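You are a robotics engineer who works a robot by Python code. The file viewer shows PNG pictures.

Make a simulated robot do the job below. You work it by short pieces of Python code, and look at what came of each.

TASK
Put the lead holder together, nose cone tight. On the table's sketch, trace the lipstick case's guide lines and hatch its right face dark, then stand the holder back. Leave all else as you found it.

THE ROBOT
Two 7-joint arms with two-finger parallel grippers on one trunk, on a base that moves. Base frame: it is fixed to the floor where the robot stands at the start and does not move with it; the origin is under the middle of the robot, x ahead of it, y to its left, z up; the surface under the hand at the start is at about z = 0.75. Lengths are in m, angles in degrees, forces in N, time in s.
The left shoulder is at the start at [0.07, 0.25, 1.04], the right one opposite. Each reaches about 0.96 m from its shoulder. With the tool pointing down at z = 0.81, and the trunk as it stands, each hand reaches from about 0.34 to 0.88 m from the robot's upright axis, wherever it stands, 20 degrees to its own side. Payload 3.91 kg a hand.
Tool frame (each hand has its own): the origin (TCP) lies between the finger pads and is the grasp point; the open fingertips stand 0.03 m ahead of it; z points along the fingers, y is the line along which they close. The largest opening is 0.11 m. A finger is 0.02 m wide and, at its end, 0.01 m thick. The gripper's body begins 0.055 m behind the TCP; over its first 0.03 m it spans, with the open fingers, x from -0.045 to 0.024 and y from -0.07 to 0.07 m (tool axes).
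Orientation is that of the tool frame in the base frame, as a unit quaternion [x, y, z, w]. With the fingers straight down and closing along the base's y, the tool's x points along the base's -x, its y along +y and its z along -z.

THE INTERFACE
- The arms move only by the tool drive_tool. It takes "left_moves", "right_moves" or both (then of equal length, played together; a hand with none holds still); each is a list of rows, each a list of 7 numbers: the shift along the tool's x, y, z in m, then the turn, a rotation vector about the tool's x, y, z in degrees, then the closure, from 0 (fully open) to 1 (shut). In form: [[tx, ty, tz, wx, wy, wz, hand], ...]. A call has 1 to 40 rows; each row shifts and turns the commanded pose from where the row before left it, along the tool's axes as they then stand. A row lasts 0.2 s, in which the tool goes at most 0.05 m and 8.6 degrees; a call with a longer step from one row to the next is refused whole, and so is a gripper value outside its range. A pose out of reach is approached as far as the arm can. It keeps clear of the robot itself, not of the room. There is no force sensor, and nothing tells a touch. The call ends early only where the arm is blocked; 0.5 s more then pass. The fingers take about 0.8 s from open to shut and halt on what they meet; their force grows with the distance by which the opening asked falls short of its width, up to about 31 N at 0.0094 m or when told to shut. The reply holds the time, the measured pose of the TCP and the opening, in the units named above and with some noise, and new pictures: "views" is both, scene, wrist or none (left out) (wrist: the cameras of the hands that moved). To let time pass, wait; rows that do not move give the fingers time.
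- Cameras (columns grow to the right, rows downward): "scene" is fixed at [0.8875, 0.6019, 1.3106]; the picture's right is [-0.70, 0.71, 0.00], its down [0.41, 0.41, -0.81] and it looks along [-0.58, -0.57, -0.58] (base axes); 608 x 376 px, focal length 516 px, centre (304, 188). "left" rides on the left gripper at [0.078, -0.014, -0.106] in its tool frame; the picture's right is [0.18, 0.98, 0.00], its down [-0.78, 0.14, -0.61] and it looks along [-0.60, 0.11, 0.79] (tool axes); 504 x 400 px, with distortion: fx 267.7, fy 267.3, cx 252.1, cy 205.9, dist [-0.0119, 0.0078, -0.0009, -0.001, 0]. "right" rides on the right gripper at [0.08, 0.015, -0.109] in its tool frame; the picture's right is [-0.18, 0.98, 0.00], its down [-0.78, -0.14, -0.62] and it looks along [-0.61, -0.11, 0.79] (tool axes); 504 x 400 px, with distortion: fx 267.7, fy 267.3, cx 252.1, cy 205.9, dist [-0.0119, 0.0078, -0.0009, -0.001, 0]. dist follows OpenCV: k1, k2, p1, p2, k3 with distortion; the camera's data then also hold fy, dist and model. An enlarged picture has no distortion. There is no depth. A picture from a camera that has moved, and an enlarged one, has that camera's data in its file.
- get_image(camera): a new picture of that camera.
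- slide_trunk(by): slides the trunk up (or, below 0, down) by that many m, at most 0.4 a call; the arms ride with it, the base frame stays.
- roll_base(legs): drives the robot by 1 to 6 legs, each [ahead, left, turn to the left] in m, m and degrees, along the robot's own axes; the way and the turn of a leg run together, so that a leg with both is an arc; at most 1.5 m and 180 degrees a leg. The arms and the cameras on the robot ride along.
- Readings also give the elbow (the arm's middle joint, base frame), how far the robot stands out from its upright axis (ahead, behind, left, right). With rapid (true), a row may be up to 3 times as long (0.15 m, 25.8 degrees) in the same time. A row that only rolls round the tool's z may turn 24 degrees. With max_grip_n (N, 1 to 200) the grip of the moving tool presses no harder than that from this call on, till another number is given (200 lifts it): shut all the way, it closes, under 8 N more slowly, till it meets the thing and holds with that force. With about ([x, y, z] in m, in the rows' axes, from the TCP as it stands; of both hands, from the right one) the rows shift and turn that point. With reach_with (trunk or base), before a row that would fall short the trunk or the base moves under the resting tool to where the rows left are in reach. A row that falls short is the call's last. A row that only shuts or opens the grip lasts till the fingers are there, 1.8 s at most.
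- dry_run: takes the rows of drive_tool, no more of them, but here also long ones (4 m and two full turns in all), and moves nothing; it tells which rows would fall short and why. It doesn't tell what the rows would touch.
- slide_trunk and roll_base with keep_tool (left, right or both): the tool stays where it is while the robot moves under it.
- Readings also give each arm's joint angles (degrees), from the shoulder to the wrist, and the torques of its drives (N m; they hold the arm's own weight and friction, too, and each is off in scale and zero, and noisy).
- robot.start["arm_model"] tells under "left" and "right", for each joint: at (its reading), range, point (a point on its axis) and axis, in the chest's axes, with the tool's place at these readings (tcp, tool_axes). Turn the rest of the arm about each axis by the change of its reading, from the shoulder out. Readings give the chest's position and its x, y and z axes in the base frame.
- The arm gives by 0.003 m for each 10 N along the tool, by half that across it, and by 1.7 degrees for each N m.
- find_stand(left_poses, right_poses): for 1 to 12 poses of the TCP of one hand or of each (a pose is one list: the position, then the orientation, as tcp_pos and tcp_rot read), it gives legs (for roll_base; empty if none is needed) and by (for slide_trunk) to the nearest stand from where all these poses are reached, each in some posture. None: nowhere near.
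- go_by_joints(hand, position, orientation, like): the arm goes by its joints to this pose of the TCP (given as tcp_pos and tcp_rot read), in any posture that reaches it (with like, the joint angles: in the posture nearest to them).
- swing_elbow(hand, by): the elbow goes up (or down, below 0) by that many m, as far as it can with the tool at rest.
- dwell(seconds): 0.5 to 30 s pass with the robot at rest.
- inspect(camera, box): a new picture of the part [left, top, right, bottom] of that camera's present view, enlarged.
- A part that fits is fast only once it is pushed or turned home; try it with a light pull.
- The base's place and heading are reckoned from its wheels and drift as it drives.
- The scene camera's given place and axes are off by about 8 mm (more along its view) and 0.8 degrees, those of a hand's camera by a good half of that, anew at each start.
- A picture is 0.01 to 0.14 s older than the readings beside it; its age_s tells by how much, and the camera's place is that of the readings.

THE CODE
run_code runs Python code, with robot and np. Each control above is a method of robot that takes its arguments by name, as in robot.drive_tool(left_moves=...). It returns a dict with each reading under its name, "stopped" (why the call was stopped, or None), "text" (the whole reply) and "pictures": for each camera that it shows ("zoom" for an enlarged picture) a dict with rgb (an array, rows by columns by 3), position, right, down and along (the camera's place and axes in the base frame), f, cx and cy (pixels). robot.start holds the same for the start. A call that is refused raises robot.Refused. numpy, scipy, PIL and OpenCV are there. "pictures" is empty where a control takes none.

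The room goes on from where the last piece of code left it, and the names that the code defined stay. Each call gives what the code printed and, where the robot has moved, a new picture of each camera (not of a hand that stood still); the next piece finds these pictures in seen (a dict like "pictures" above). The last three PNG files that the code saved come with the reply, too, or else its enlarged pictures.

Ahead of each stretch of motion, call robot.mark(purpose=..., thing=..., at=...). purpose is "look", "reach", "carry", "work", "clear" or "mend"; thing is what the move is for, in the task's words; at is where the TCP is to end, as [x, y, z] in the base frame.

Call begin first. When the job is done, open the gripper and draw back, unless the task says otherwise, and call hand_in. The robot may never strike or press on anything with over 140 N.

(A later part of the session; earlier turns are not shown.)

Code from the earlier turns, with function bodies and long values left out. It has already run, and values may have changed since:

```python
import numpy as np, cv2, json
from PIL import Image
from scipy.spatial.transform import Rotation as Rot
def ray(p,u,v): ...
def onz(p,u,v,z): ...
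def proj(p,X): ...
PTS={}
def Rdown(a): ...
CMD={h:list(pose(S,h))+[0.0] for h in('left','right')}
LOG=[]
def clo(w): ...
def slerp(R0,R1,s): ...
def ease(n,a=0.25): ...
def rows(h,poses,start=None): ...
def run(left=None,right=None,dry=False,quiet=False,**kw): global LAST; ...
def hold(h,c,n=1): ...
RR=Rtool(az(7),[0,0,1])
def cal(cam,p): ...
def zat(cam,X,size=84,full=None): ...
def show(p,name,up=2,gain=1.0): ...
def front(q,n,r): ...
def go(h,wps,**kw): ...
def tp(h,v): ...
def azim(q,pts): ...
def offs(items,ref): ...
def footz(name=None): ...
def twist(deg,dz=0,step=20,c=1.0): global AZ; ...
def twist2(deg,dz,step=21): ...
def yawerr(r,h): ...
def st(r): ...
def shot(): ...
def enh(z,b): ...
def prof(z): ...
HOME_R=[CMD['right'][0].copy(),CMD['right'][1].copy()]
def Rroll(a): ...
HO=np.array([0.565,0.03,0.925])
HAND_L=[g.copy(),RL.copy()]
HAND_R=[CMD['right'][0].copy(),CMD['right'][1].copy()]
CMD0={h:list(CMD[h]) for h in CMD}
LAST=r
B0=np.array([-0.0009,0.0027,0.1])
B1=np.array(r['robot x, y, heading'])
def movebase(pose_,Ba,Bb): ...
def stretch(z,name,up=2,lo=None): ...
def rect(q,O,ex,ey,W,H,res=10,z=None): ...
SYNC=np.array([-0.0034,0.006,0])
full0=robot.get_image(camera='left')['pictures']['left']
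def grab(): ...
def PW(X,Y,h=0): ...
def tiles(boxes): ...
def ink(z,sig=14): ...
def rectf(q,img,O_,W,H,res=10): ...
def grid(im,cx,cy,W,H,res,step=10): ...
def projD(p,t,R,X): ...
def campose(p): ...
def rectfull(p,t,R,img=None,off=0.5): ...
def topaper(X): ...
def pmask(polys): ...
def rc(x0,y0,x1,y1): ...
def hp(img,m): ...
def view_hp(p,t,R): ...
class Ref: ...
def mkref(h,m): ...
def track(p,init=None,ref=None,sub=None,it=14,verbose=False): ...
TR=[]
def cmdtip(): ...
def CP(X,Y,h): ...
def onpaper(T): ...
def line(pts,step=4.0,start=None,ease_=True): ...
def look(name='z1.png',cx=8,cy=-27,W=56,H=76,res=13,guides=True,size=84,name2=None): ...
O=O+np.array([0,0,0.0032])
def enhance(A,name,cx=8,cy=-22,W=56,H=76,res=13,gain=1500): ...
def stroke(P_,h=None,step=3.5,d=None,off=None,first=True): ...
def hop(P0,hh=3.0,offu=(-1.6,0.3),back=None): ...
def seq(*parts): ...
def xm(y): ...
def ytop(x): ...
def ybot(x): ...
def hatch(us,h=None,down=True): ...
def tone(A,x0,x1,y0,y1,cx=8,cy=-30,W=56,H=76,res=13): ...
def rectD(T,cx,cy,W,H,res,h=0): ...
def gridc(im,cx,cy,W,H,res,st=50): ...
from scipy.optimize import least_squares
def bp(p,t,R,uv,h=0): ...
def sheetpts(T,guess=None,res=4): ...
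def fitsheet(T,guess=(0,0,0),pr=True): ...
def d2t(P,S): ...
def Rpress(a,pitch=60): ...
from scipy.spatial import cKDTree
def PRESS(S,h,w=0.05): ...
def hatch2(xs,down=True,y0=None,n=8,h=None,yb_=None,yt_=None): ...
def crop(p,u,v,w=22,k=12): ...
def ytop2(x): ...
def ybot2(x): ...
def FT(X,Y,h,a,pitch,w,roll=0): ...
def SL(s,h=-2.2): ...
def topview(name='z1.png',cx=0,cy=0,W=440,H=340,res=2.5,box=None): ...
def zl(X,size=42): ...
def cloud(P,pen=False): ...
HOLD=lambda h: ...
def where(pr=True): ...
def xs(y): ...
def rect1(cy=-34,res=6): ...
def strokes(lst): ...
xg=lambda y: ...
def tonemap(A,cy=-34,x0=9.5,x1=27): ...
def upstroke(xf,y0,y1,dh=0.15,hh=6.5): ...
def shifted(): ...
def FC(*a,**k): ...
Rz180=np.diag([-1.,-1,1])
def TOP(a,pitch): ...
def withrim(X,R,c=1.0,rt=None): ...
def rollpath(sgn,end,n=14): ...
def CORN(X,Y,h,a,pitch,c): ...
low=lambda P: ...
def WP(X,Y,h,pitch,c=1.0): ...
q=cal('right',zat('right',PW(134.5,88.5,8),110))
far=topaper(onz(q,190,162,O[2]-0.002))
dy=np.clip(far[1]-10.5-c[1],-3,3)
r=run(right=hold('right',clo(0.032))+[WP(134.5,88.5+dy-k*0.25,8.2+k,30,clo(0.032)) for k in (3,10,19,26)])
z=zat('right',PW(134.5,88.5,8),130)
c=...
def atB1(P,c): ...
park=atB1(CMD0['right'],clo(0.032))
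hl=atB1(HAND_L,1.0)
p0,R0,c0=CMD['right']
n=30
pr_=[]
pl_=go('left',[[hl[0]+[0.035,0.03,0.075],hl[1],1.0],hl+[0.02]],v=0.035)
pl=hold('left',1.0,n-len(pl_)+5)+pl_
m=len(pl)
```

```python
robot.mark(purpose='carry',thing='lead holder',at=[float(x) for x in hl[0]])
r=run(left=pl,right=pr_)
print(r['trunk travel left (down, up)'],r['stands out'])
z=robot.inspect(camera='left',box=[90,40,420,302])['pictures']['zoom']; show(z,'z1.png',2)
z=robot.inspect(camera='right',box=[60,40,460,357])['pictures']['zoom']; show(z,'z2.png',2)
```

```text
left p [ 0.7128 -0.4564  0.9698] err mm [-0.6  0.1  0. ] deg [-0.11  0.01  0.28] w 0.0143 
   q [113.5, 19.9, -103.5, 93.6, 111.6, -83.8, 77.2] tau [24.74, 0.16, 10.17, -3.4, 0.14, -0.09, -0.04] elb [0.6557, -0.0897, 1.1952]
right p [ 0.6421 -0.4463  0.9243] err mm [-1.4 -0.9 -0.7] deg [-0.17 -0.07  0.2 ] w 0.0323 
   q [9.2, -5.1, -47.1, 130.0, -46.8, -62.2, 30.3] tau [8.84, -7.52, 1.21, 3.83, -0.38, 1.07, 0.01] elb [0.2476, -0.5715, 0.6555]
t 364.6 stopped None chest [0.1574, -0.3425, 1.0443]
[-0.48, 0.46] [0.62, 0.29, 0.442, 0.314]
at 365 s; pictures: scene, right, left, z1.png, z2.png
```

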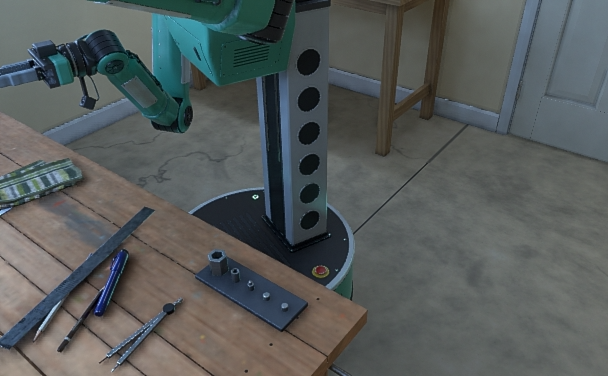

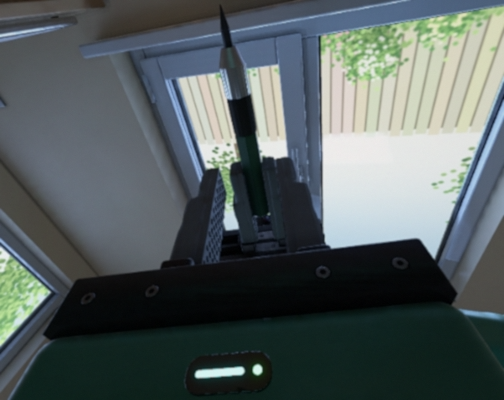

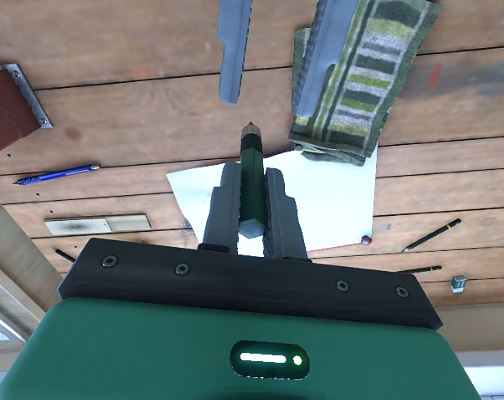

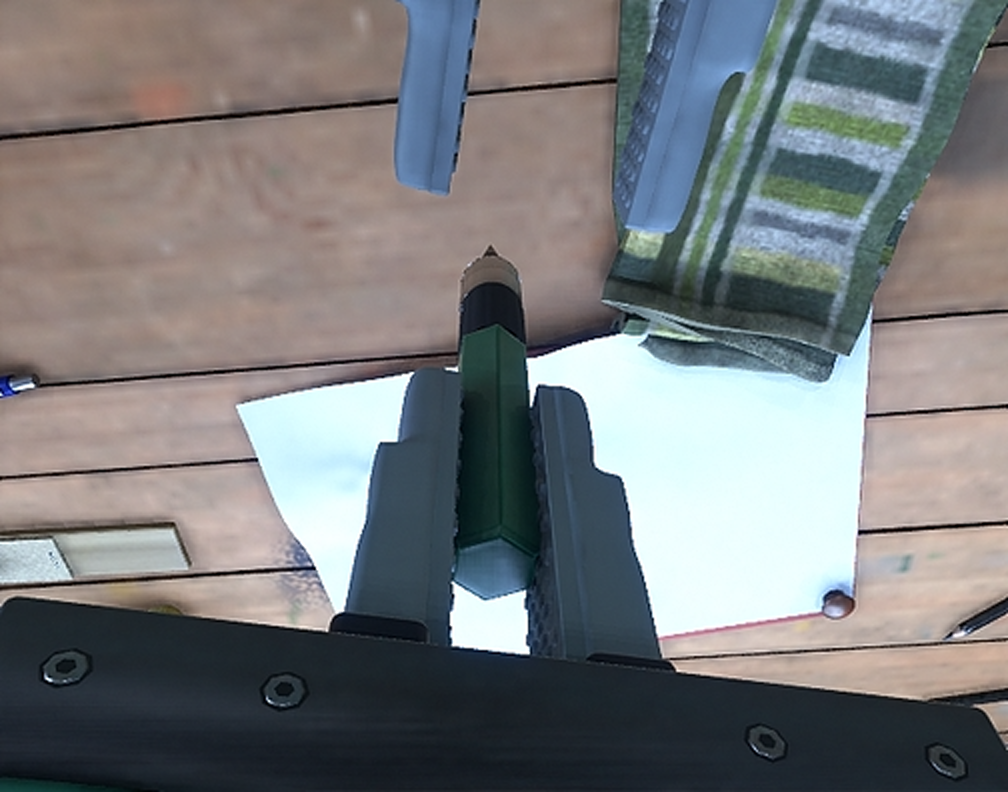

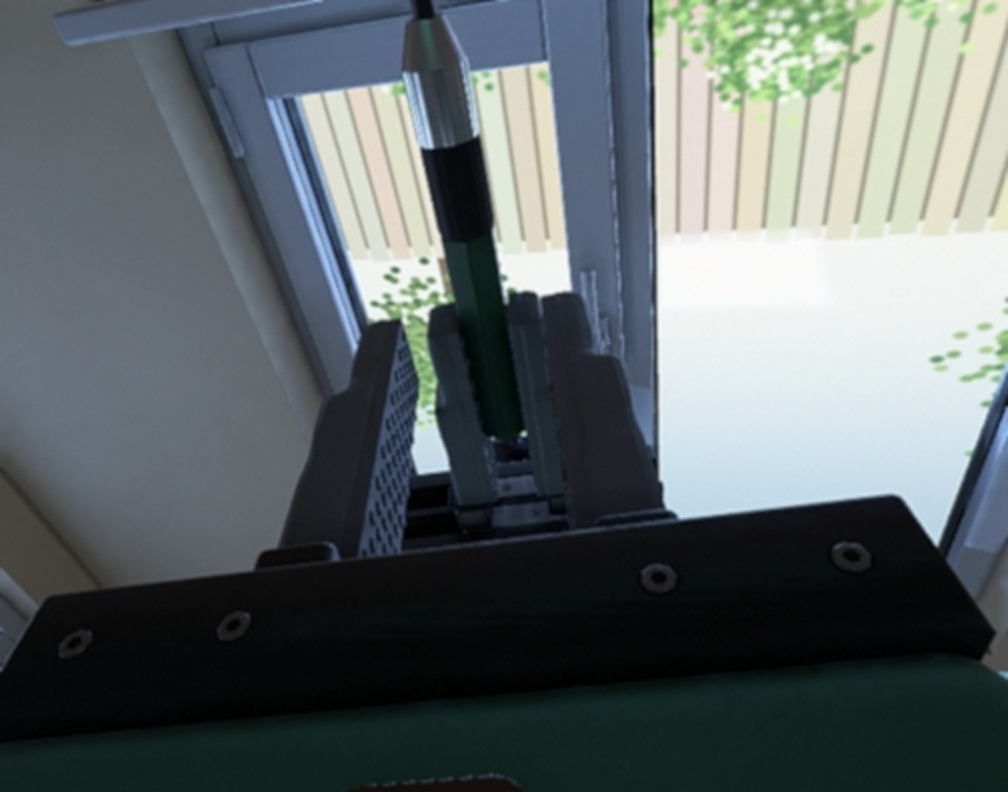

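```python
Bn=np.array(LAST['robot x, y, heading']); print(Bn)
dl=Rot.from_euler('z',-Bn[2],degrees=True).as_matrix()[:2,:2]@(B0[:2]-Bn[:2]); w=np.radians(B0[2]-Bn[2])
V=np.array([[np.sin(w),-(1-np.cos(w))],[1-np.cos(w),np.sin(w)]])/w; tw=np.linalg.solve(V,dl); print(tw,np.degrees(w))
before={h:(np.array(LAST[h+'_tcp_pos']),CMD[h][0].copy()) for h in CMD}
robot.mark(purpose='carry',thing='lead holder',at=[float(x) for x in HAND_L[0]])
r=robot.roll_base(legs=[[float(tw[0]),float(tw[1]),float(np.degrees(w))]])
print(r['text']); LAST=r
```

```text
[  0.1566  -0.3444 -14.4   ]
[-0.2     0.3257] 14.500000000000002
time_s: 367.4
left_tcp_pos: [0.5705, 0.0249, 0.969]
left_tcp_rot: [-0.057, 0.998, -0.001, 0.0]
left_gripper_width: 0.0143
left_joint angles: [113.5, 19.9, -103.5, 93.6, 111.6, -83.8, 77.1]
left_joint torques: [24.27, 0.23, 10.29, -2.93, 0.14, 0.11, 0.02]
left_elbow: [0.4281, 0.3642, 1.1932]
right_tcp_pos: [0.4992, 0.0164, 0.9245]
right_tcp_rot: [-0.041, 0.706, 0.039, 0.706]
right_gripper_width: 0.0323
right_joint angles: [9.3, -5.1, -47.1, 130.0, -46.7, -62.2, 30.3]
right_joint torques: [7.95, -8.54, 1.22, 4.59, -0.24, 1.03, 0.02]
right_elbow: [0.1456, -0.1994, 0.6552]
trunk travel left (down, up): [-0.48, 0.46]
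robot x, y, heading: [0.0016, 0.003, -0.6]
stands out: [0.621, 0.29, 0.443, 0.314]
chest position: [0.0031, 0.0014, 1.0437]
chest axes: [[0.9999, -0.0105, -0.0031], [0.0105, 0.9999, -0.0008], [0.0031, 0.0008, 1.0]]
at 367 s; pictures: scene, right, left
```

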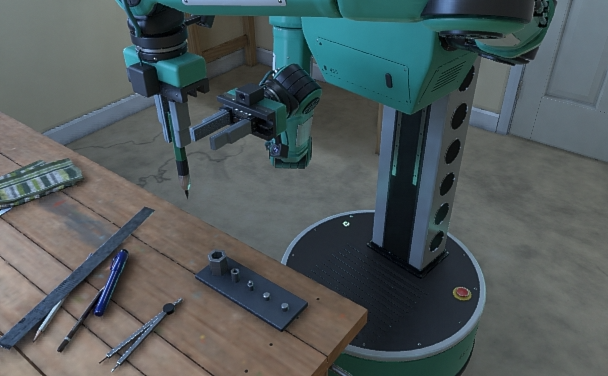

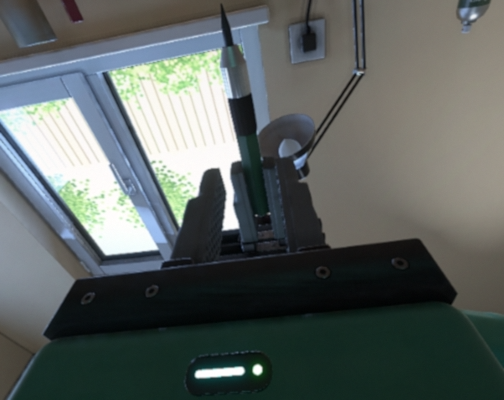

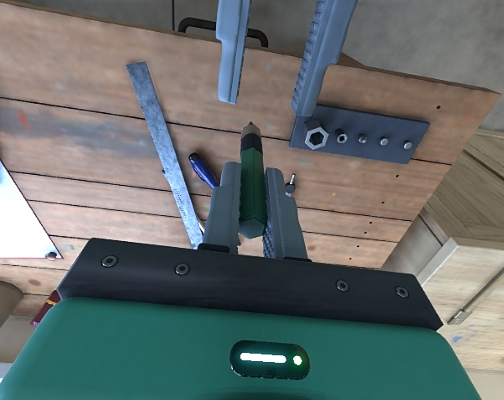

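```python
B2=np.array(r['robot x, y, heading'])
errs={}
for h in CMD:
    m=movebase([before[h][0],CMD[h][1]],Bn,B2); c=movebase(CMD[h],Bn,B2); errs[h]=np.array(r[h+'_tcp_pos'])-m[0]
    print(h,errs[h],np.degrees(Rot.from_matrix(Rot.from_quat(r[h+'_tcp_rot']).as_matrix()@c[1].T).as_rotvec()))
S2=(errs['left']+errs['right'])/2; S2[2]=0; print(S2)
for h in CMD:
    c=movebase(CMD[h],Bn,B2); CMD[h]=[c[0]+S2,c[1],c[2]]; print(CMD[h][0])
print({k:np.round(v,4) for k,v in PTS.items()})
zs=zat('left',np.array([0.5874,0.110,0.788]),84); qs=cal('left',zs)
im=cv2.resize(np.asarray(zs['rgb']).copy(),None,fx=2,fy=2,interpolation=cv2.INTER_CUBIC)
for k,v in PTS.items():
    u,w_=proj(qs,v); cv2.circle(im,(int(2*u),int(2*w_)),3,(255,0,0),-1); cv2.putText(im,k,(int(2*u)+4,int(2*w_)),0,0.4,(255,255,0),1)
Image.fromarray(im).save('z1.png')
zt=zat('left',np.array([0.585,0.2,0.77]),100); qt=cal('left',zt)
im=cv2.resize(np.asarray(zt['rgb']).copy(),None,fx=2,fy=2,interpolation=cv2.INTER_CUBIC)
for k,v in PTS.items():
    u,w_=proj(qt,v); cv2.circle(im,(int(2*u),int(2*w_)),3,(255,0,0),-1); cv2.putText(im,k,(int(2*u)+4,int(2*w_)),0,0.4,(255,255,0),1)
Image.fromarray(im).save('z2.png')
z=zat('scene',np.array([0.57,0.03,0.91]),160); show(z,'z3.png',2)
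```

```text
left [ 0.002  -0.002  -0.0008] [-0.1145 -0.0063  0.2377]
right [ 0.0018 -0.0034  0.0002] [-0.1618 -0.0089  0.1855]
[ 0.0019 -0.0027  0.    ]
[0.571  0.0242 0.9698]
[0.5004 0.0183 0.925 ]
{'barrel': array([0.5872, 0.1099, 0.8672]), 'collet': array([0.5618, 0.2268, 0.7678]), 'cone': array([0.5829, 0.1899, 0.7861]), 'lead': array([0.5828, 0.1446, 0.8262]), 'lsock': array([0.5828, 0.1445, 0.7762]), 'nail1': array([0.5202, 0.252 , 0.7501]), 'nail3': array([0.6208, 0.2625, 0.7502]), 'nail4': array([0.6694, 0.27  , 0.7502]), 'pegA': array([0.5711, 0.2367, 0.7657]), 'pegB': array([0.5752, 0.2041, 0.7658]), 'sleeve': array([0.5887, 0.2223, 0.7839]), 'g127': array([0.5821, 0.1169, 0.8332]), 'g187': array([0.579 , 0.1089, 0.8334]), 'g247': array([0.584 , 0.1021, 0.8335]), 'g307': array([0.5924, 0.1032, 0.8334]), 'h127': array([0.5788, 0.1217, 0.7878]), 'h187': array([0.5732, 0.1081, 0.7883]), 'h247': array([0.5821, 0.0967, 0.7873]), 'h307': array([0.5959, 0.0984, 0.7884]), 'pin': array([0.5791, 0.1743, 0.7737]), 'sleeve_h': array([0.5888, 0.2226, 0.7839]), 'sleeve_3': array([0.5883, 0.1096, 0.8984]), 'collet_h': array([0.5623, 0.2263, 0.7678]), 'cone_h': array([0.5838, 0.1894, 0.7863]), 'butt': array([0.5715, 0.0287, 0.9894]), 'h67': array([0.5929, 0.1235, 0.7883]), 'h7': array([0.6018, 0.1121, 0.7878]), 'tip': array([0.5728, 0.0294, 0.839 ]), 'tip2': array([0.6694, 0.1263, 0.8343])}
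at 367 s; pictures: z1.png, z2.png, z3.png
```

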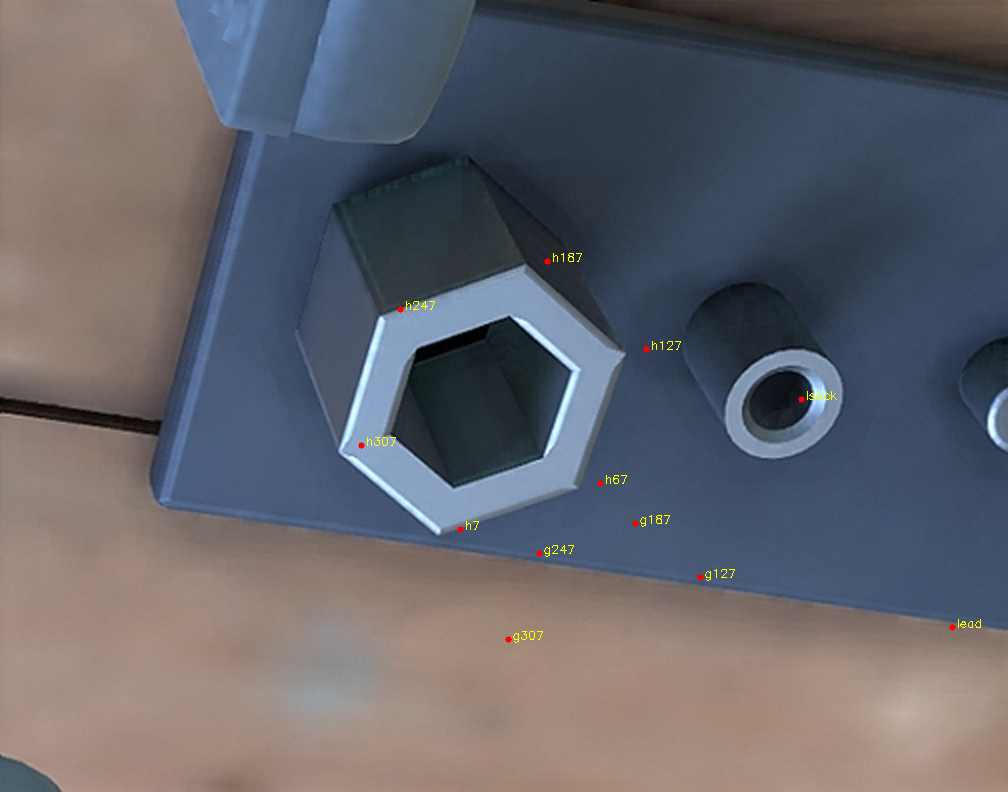

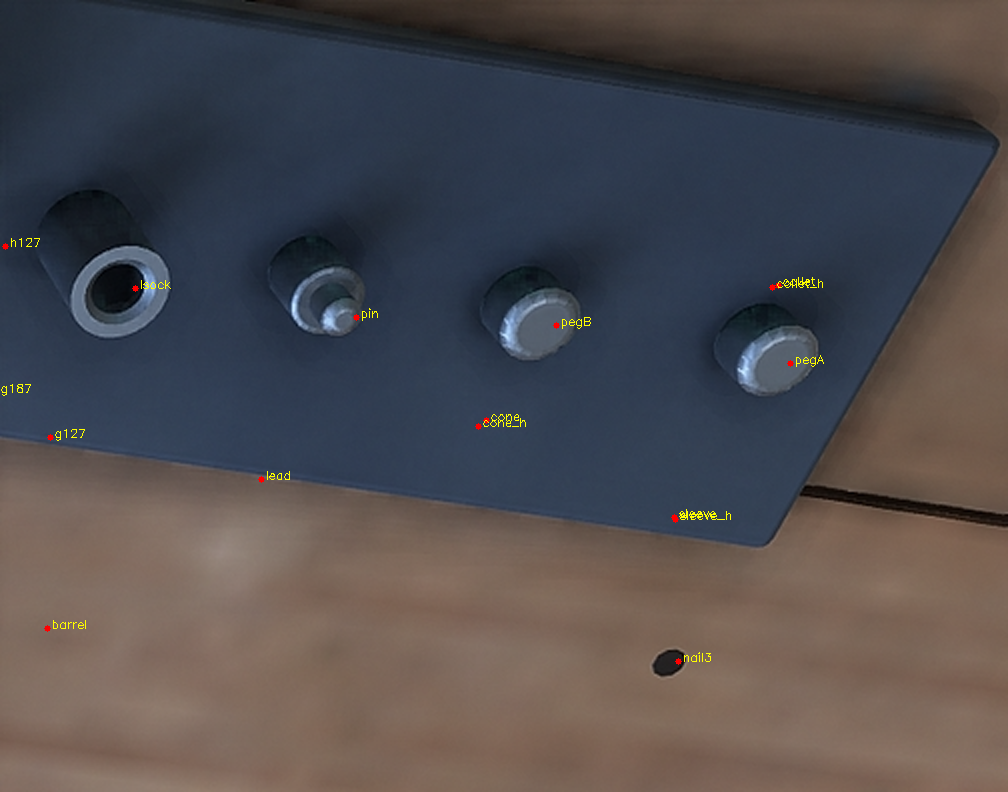

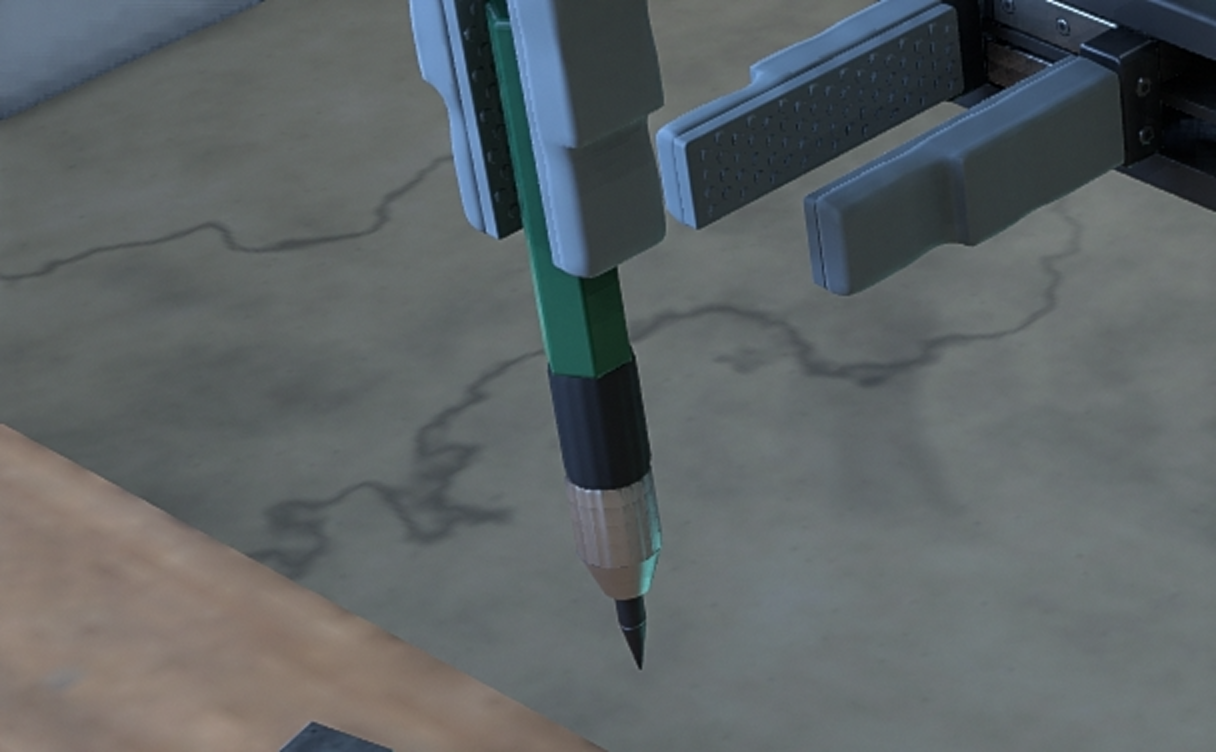

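```python
P=CMD['right']; g=[P[0]+0.065*P[1][:,2],P[1],clo(0.032)]
robot.mark(purpose='reach',thing='lead holder',at=[float(x) for x in g[0]])
r=run(right=go('right',[g],v=0.018))
print(r['left_tcp_pos'])
pl_=robot.get_image(camera='left')['pictures']['left']
cr=lambda p:cv2.resize(np.asarray(p['rgb'])[110:250,220:290],None,fx=6,fy=6,interpolation=cv2.INTER_CUBIC)
Image.fromarray(np.hstack([cr(full0),cr(TR[-1]['p']),cr(pl_)])).save('z1.png')
z=robot.inspect(camera='right',box=[170,110,340,245])['pictures']['zoom']; show(z,'z2.png',2,gain=1.8)
z=zat('scene',np.array([0.57,0.03,0.91]),160); show(z,'z3.png',2)
```

```text
right p [0.5645 0.0231 0.9235] err mm [-0.5 -2.4 -1.5] deg [-0.23 -0.18  0.1 ] w 0.0323 
   q [15.9, -6.3, -41.9, 121.3, -41.6, -58.9, 31.6] tau [10.72, -8.16, 1.27, 5.49, -0.22, 0.81, -0.05] elb [0.1915, -0.1964, 0.6695]
t 368.9 stopped None chest [0.0037, 0.0029, 1.0457]
[0.5711, 0.024, 0.9696]
at 369 s; pictures: scene, right, z1.png, z2.png, z3.png
```

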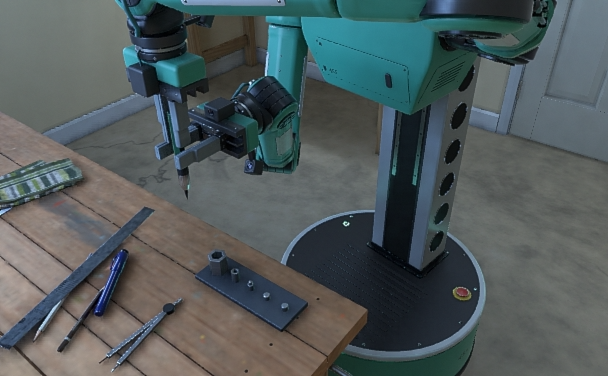

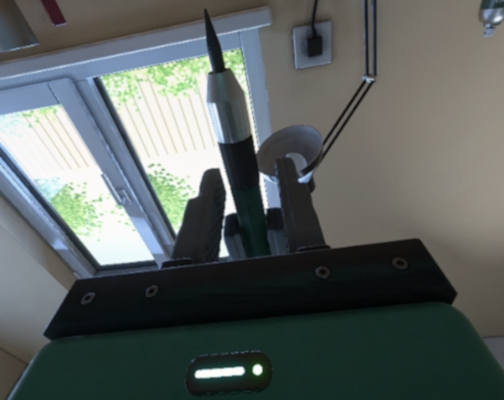

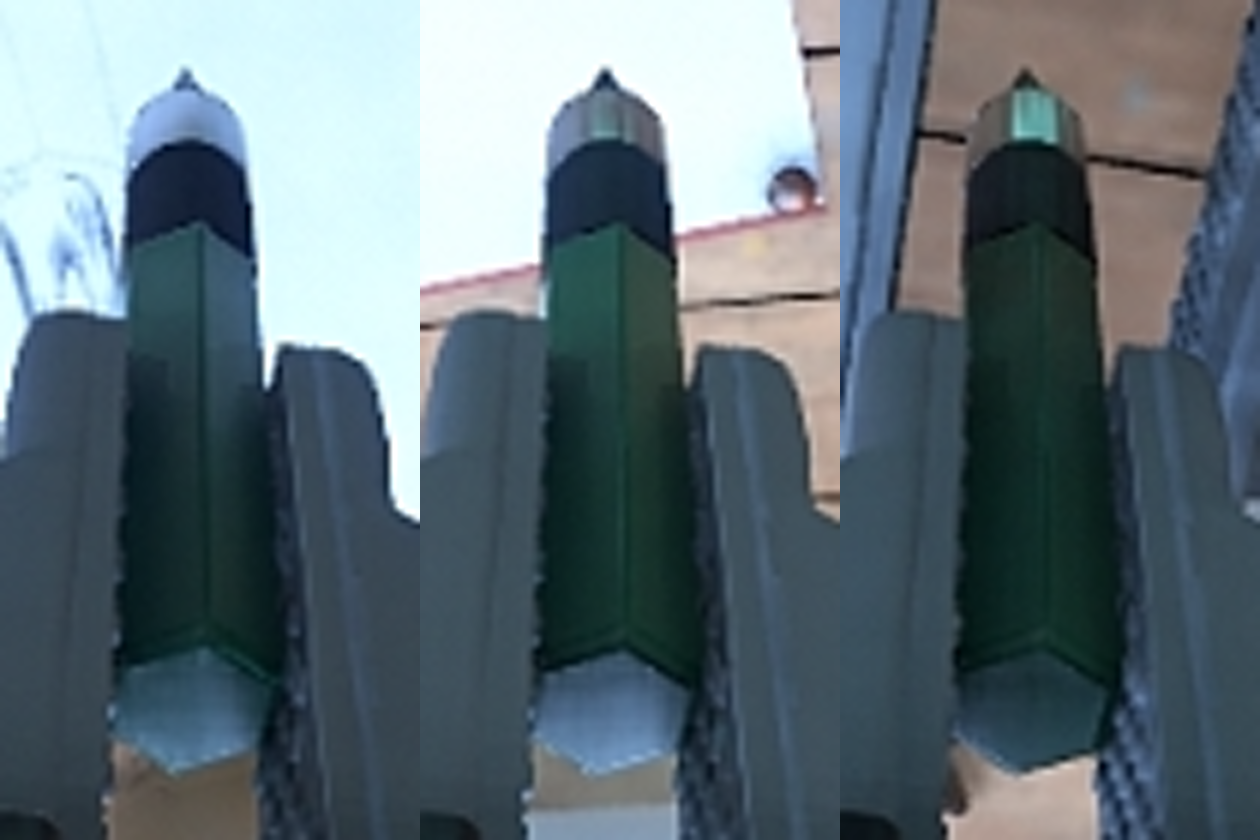

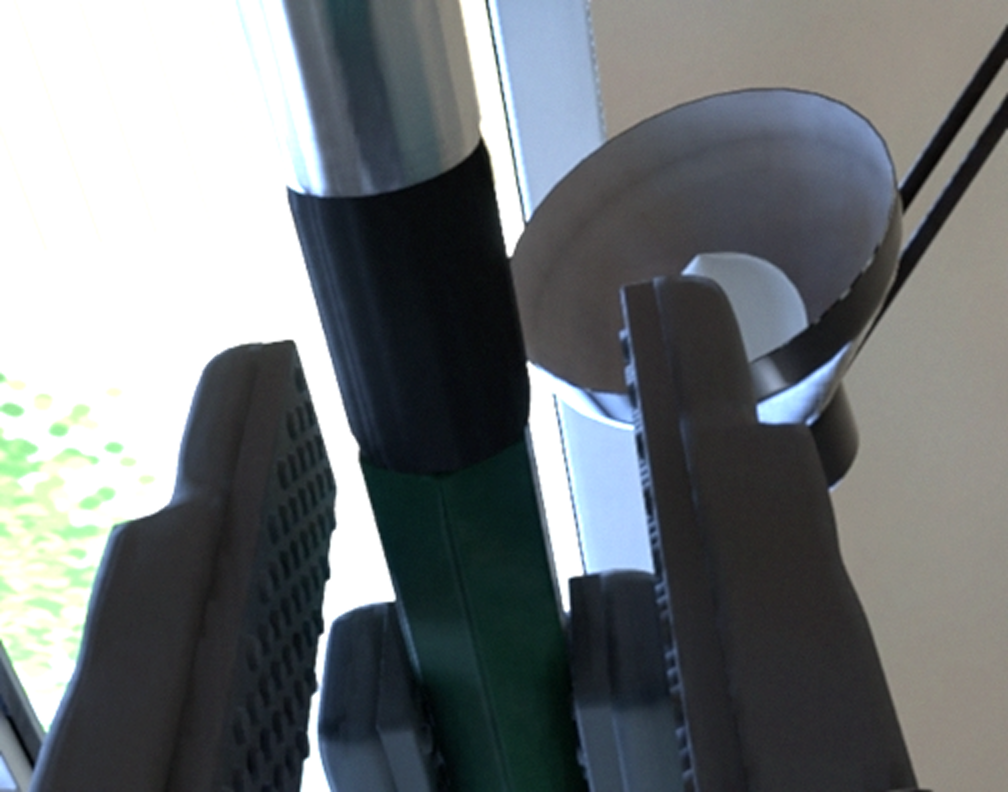

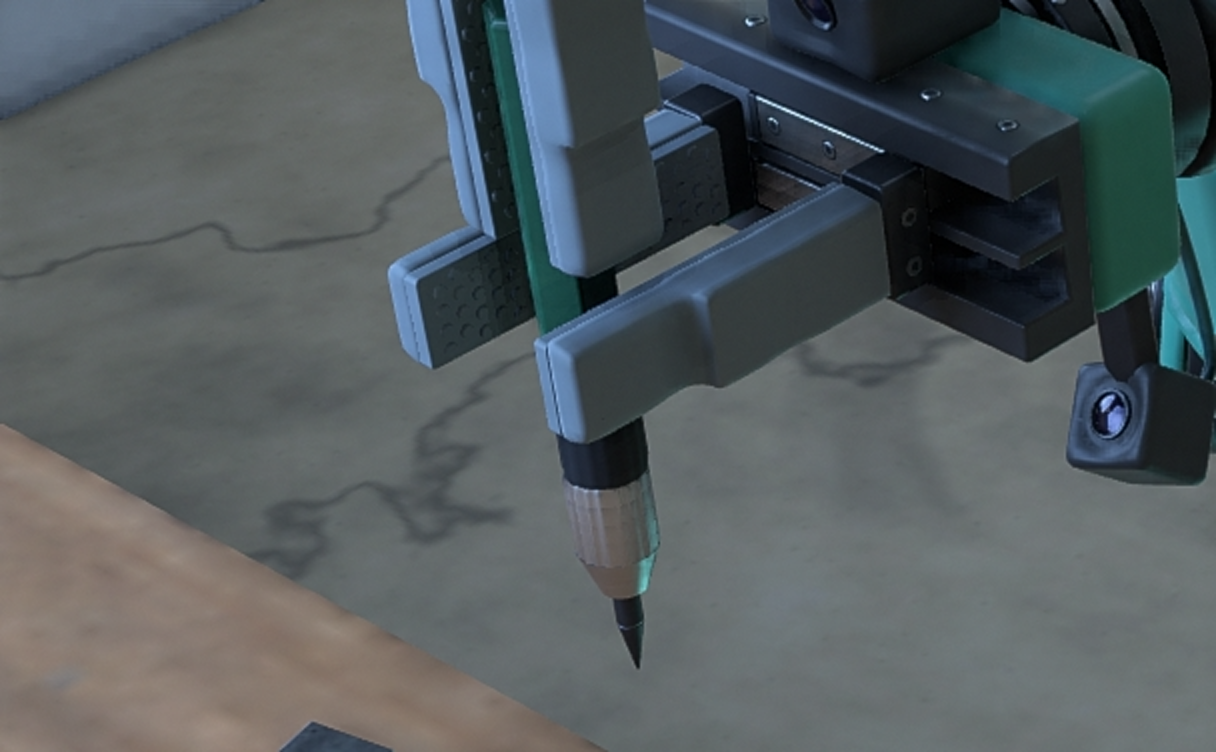

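```python
z=robot.inspect(camera='right',box=[170,110,340,245])['pictures']['zoom']; q=cal('right',z)
pm=np.array(LAST['right_tcp_pos']); Rm=Rot.from_quat(LAST['right_tcp_rot']).as_matrix()
# camera pose in the tool frame does not depend on the noisy reading
for uv in ((192.5,83),(222,220),(241,300)):
    o,d=ray(q,*uv); ot=Rm.T@(o-pm); dt=Rm.T@d; X=ot+dt*(0.0065-ot[2])/dt[2]; print(uv,(1000*X).round(1))
# same for the gap between the pads
for uv in ((146.5,171),(311.5,144)):
    o,d=ray(q,*uv); ot=Rm.T@(o-pm); dt=Rm.T@d; X=ot+dt*(0.0285-ot[2])/dt[2]; print(uv,(1000*X).round(1))
```

```text
(192.5, 83) [36.6 -2.   6.5]
(222, 220) [ 9.9 -2.4  6.5]
(241, 300) [-9.3 -2.3  6.5]
(146.5, 171) [ 10.1 -18.6  28.5]
(311.5, 144) [10.3 15.6 28.5]
at 369 s; pictures: 682_zoom.png
```

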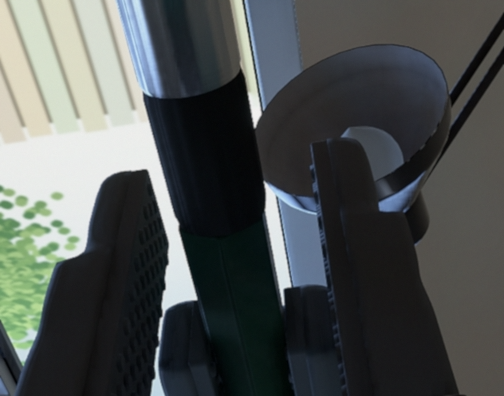

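```python
P=CMD['right']; g=[P[0]-0.0008*P[1][:,1]+[0,0,0.0015],P[1],clo(0.024)]
r=run(right=[g,g],quiet=True,max_grip_n=200)
r=run(right=hold('right',1.0))
print(r['left_tcp_pos'],r['left_joint torques'])
if 0.013<r['right_gripper_width']<0.0148:
    robot.mark(purpose='clear',thing='lead holder',at=[0.575,0.04,1.04])
    r=run(left=hold('left',clo(0.032)))
    print(r['right_tcp_pos'],r['right_gripper_width'])
z=zat('scene',np.array([0.57,0.03,0.91]),160); show(z,'z3.png',2)
```

```text
right p [0.5637 0.023  0.9239] err mm [-1.4 -1.7 -2.6] deg [-0.08 -0.    0.1 ] w 0.0142 
   q [16.0, -6.2, -41.8, 121.6, -41.4, -59.2, 31.2] tau [12.14, -7.53, 1.94, 5.28, -0.5, 0.98, -0.05] elb [0.1924, -0.1949, 0.6662]
t 369.9 stopped None chest [0.0037, 0.003, 1.0457]
[0.5712, 0.0238, 0.9697] [24.61, 0.96, 9.69, -2.32, 0.09, -0.15, 0.09]
left p [0.5709 0.0244 0.9698] err mm [-0.1  0.2  0. ] deg [-0.24  0.1   0.24] w 0.032 
   q [113.5, 20.0, -103.5, 93.7, 111.7, -83.8, 77.1] tau [24.03, -1.33, 9.62, -3.11, 0.08, -0.01, 0.06] elb [0.4267, 0.3621, 1.1919]
t 370.5 stopped None chest [0.0037, 0.003, 1.0457]
[0.5639, 0.0227, 0.9238] 0.0142
at 371 s; pictures: scene, right, left, z3.png
```

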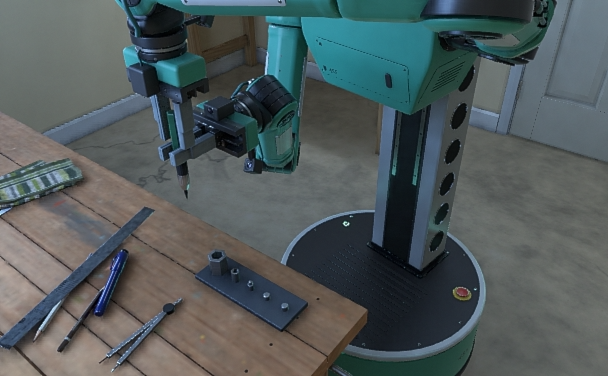

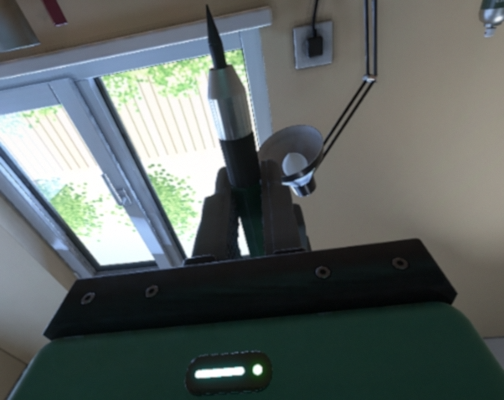

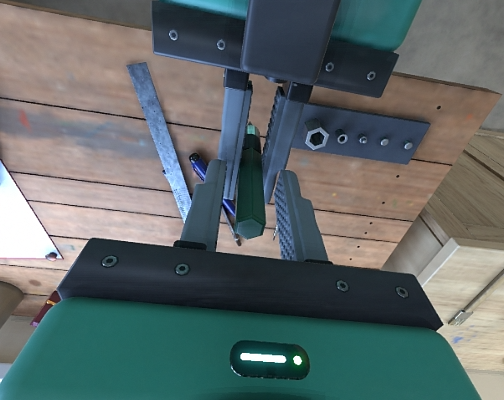

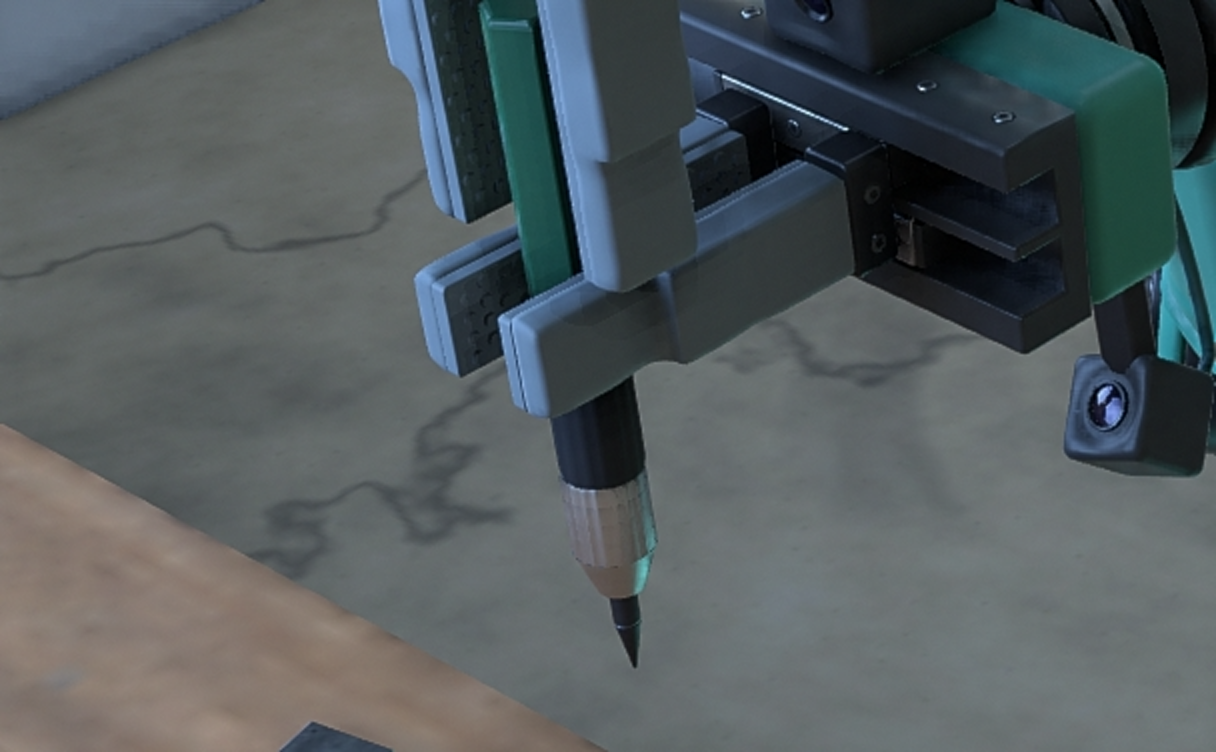

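```python
VIEW=[np.array([0.569,0.205,1.0]),Rdown(140),clo(0.06)]
P=CMD['left']
pl=go('left',[[P[0]+[0,0,0.065],P[1],clo(0.032),0.025],[np.array([0.572,0.12,1.045]),Rdown(165),clo(0.06)],VIEW],v=0.035)
SOCK=np.array([0.5878,0.108,0.788])
hov=[np.array([0.5801+0.0004,0.1105-0.002,0.857]),RR,1.0]
p0,R0,_=CMD['right']; pr_=hold('right',1.0,5); n=27
for s in ease(n,0.15):
    p=p0*(1-s)+hov[0]*s; p[2]=p0[2]+(hov[0][2]+0.008-p0[2])*s**2.5
    pr_.append([p,slerp(R0,RR@Rz180,s)@Rot.from_euler('z',-180*s,degrees=True).as_matrix(),1.0])
pr_+=[[hov[0]+[0,0,0.004],RR,1.0],hov]
def cloudR(P):
    g=np.array(np.meshgrid(np.linspace(-.064,.087,30),[-.008,.008],[-.0015,.0145])).reshape(3,-1).T
    return np.vstack([cloud(P),g@P[1].T+P[0]])
print(len(pl),len(pr_),[round(1000*cKDTree(cloud(pl[min(i,len(pl)-1)])).query(cloudR(pr_[i]))[0].min()) for i in range(len(pr_))])
print([round(1000*(lambda c:c[c[:,0]>0.49,2].min())(cloudR(p_))) for p_ in pr_])
print(max(np.linalg.norm(r_[3:6]) for r_ in rows('right',pr_)))
rr=run(left=pl,right=pr_,dry=True)
```

```text
12 34 [7, 7, 7, 23, 18, 22, 39, 48, 58, 70, 77, 74, 66, 61, 58, 56, 55, 57, 63, 56, 49, 46, 49, 53, 54, 52, 51, 55, 63, 68, 61, 59, 60, 62]
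[840, 840, 840, 840, 840, 839, 839, 840, 841, 845, 849, 854, 845, 840, 833, 844, 845, 840, 841, 835, 828, 823, 819, 816, 814, 814, 814, 814, 809, 805, 802, 801, 797, 793]
7.47251412780351
34 rows; every row is in reach
at 371 s; pictures: scene
```

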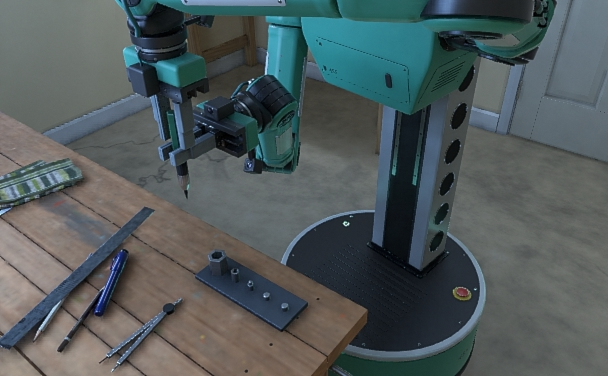

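```python
robot.mark(purpose='carry',thing='lead holder',at=[float(x) for x in hov[0]])
r=run(left=pl,right=pr_)
X=np.array([0.5875,0.109,0.80])
la=zat('left',X,70); sa=zat('scene',X,80); ra=zat('right',X,100)
show(la,'z1.png',2); show(sa,'z2.png',2); show(ra,'z3.png',2)
```

```text
left p [0.568  0.2042 0.9974] err mm [-1.  -0.8 -2.6] deg [-0.15 -0.07  0.12] w 0.0602 
   q [113.1, 43.6, -98.6, 102.5, 107.5, -93.6, 19.0] tau [21.4, -3.45, 10.2, -2.17, 0.04, 0.1, -0.01] elb [0.3533, 0.5085, 1.1601]
right p [0.5797 0.1054 0.8544] err mm [-0.8 -3.1 -2.6] deg [0.08 0.09 0.38] w 0.0142 
   q [59.0, 8.0, -89.6, 105.9, -30.7, -88.6, -94.3] tau [18.91, -4.41, 9.01, 2.48, -0.92, 0.22, -0.05] elb [0.4063, -0.2915, 0.839]
t 377.7 stopped None chest [0.0036, 0.0033, 1.0452]
at 378 s; pictures: scene, right, left, z1.png, z2.png, z3.png
```

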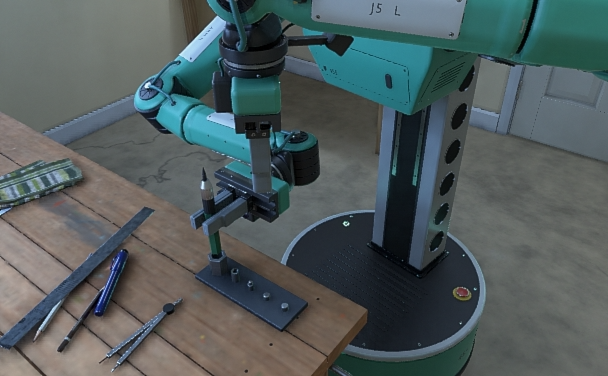

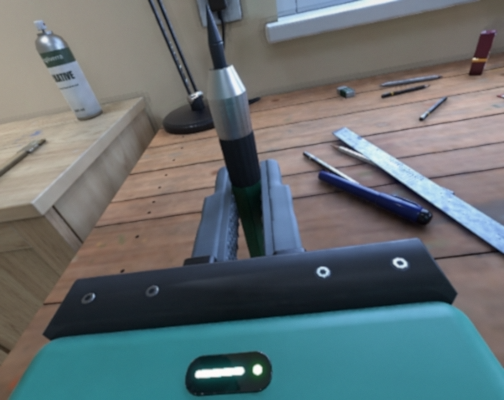

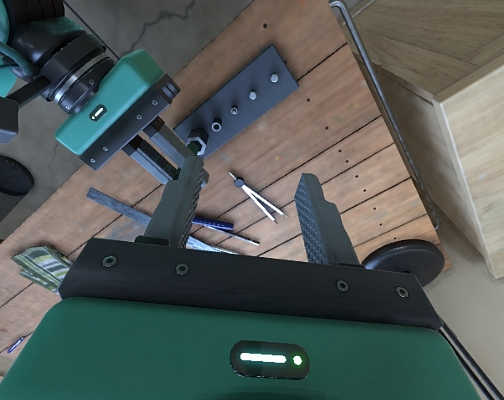

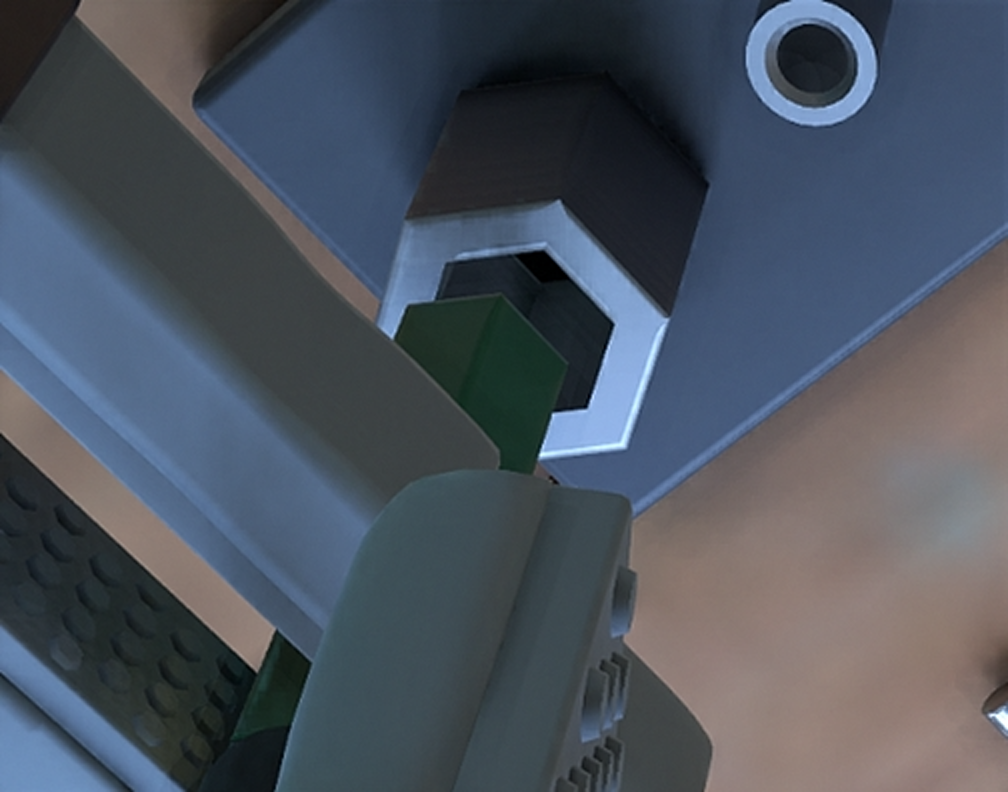

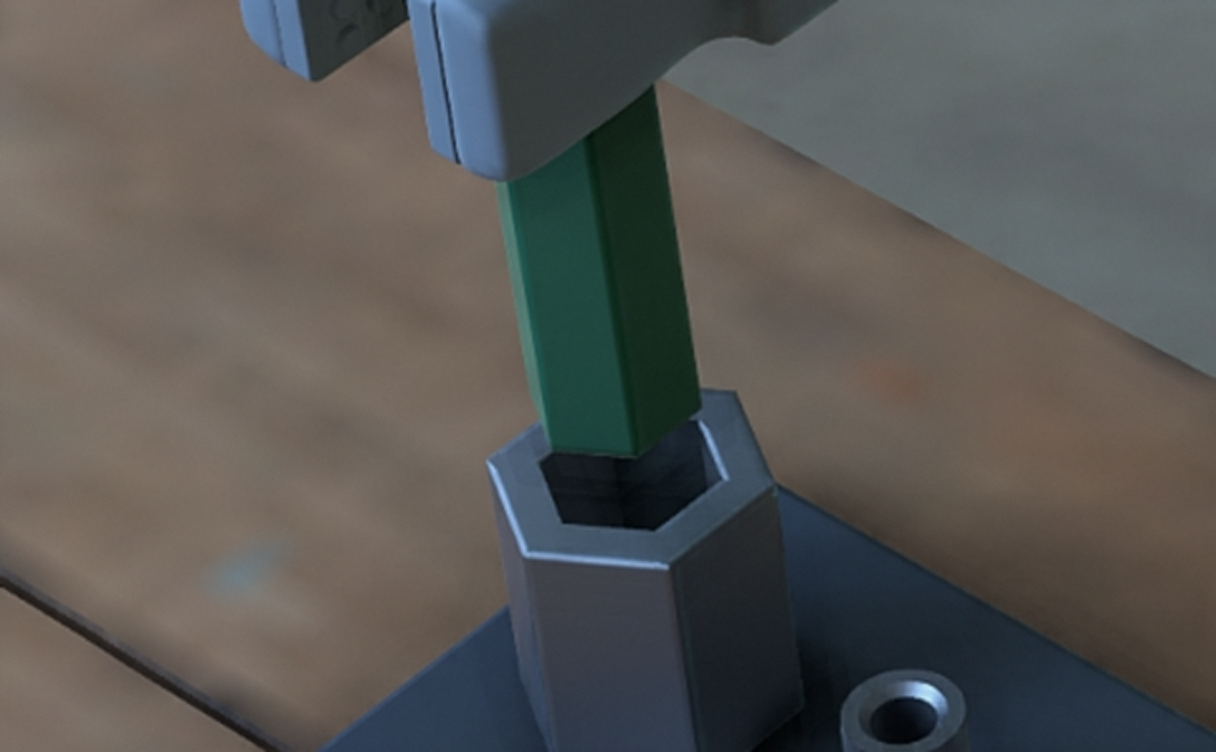

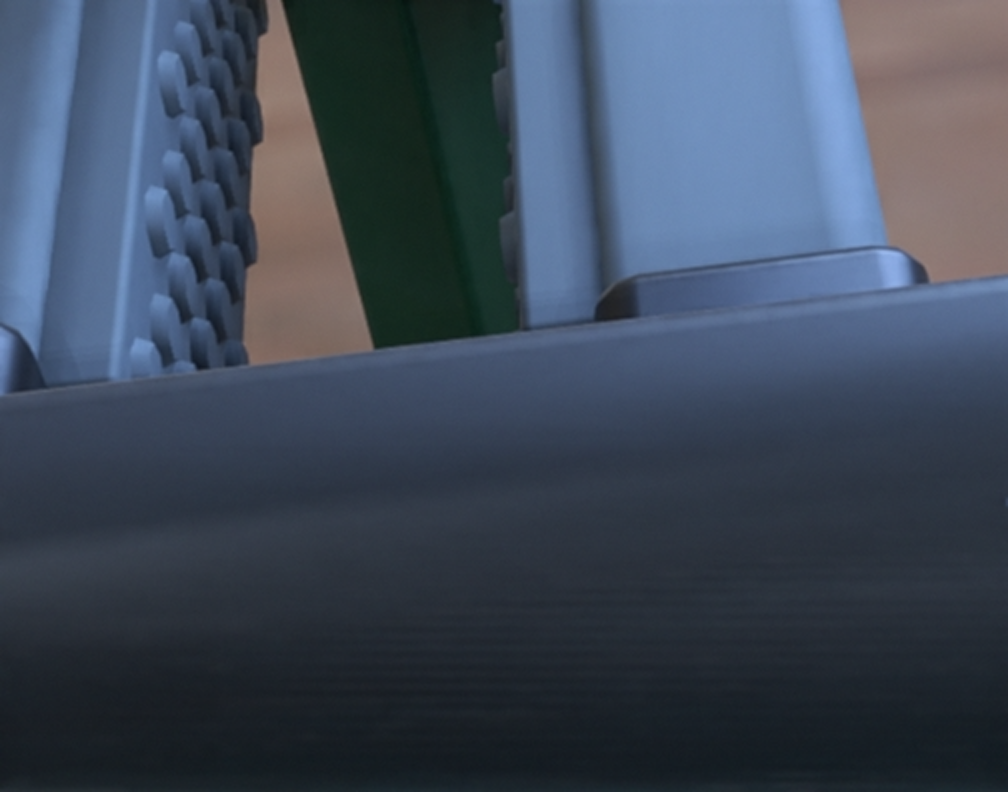

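```python
def hexp(c,Rr,a,yaw=0): return np.array(c)+Rr*np.array([np.cos(np.radians(a+yaw)),np.sin(np.radians(a+yaw)),0])
SC=np.array([0.5874,0.110,0.788])
def fitbutt(views):
    def f(x):
        r=[]
        for i,(q,so,bu) in enumerate(views):
            sh=x[6+2*i:8+2*i]
            for a,uv in so.items(): r+=list(np.array(proj(q,hexp(SC,x[4],a)))*2+sh-uv)
            for a,uv in bu.items(): r+=list(np.array(proj(q,hexp(SC+x[:3],x[5],a,x[3])))*2+sh-uv)
        return np.array(r)
    s=least_squares(f,[0,0,0.004,0,0.0144,0.008]+[0,0]*len(views),x_scale=[1e-3,1e-3,1e-3,1,1e-3,1e-3]+[10,10]*len(views))
    print('offset mm',(1000*s.x[:3]).round(2),'yaw',s.x[3].round(2),'radii',(1000*s.x[4:6]).round(2),'res',s.fun.round(1)); return s.x[:3]
off=fitbutt([(cal('left',la),{187:(407,219),127:(560,200),67:(669,318),7:(626,451)},{187:(409,305),127:(499,293),67:(568,364)}),
 (cal('scene',sa),{307:(486,462),7:(527,557),67:(672,568),127:(777,484),187:(737,391)},{7:(551,451),67:(636,459),127:(702,408)})])
# tilt of the barrel seen from the scene camera: its edge b67 against the socket's own upright edge
q=cal('scene',sa)
print([np.degrees(azim(q,[p_,p_])[0]).round(3) for p_ in ((636,459),(588,140),(672,568),(692,750))])
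```

```text
offset mm [-0.92 -2.72  6.89] yaw 0.3 radii [14.45  8.61] res [-1.2 -0.6  1.7  0.3  1.5  0.9 -1.4 -1.5 -1.6  0.   1.6  0.9 -0.5  0.1  2.5 -1.8 -2.9 -1.7 -1.9  0.3  0.   1.4  1.2  1.2 -0.2  0.   1.8 -0.7 -0.5  1.4]
[np.float64(-121.789), np.float64(-121.783), np.float64(-121.976), np.float64(-121.912)]
at 378 s; pictures: none, as the robot has not moved
```

```python
P=CMD['right']; t=P[0]+[0.0009,0.0027,-0.004]
r=run(right=[[P[0]+(t-P[0])*s,RR,1.0] for s in (0.4,0.8,1.0)])
la=zat('left',np.array([0.5875,0.108,0.792]),56); sa=zat('scene',np.array([0.5875,0.109,0.795]),60)
show(la,'z1.png',2); show(sa,'z2.png',2)
```

```text
right p [0.5786 0.1096 0.8536] err mm [-2.8 -1.6  0.6] deg [0.08 0.09 0.38] w 0.0142 
   q [58.8, 7.5, -89.7, 105.2, -30.9, -88.5, -94.0] tau [19.62, -4.68, 8.98, 1.69, -1.05, 0.14, -0.08] elb [0.4105, -0.2879, 0.8373]
t 378.7 stopped None chest [0.0036, 0.0033, 1.0452]
at 379 s; pictures: scene, right, z1.png, z2.png
```

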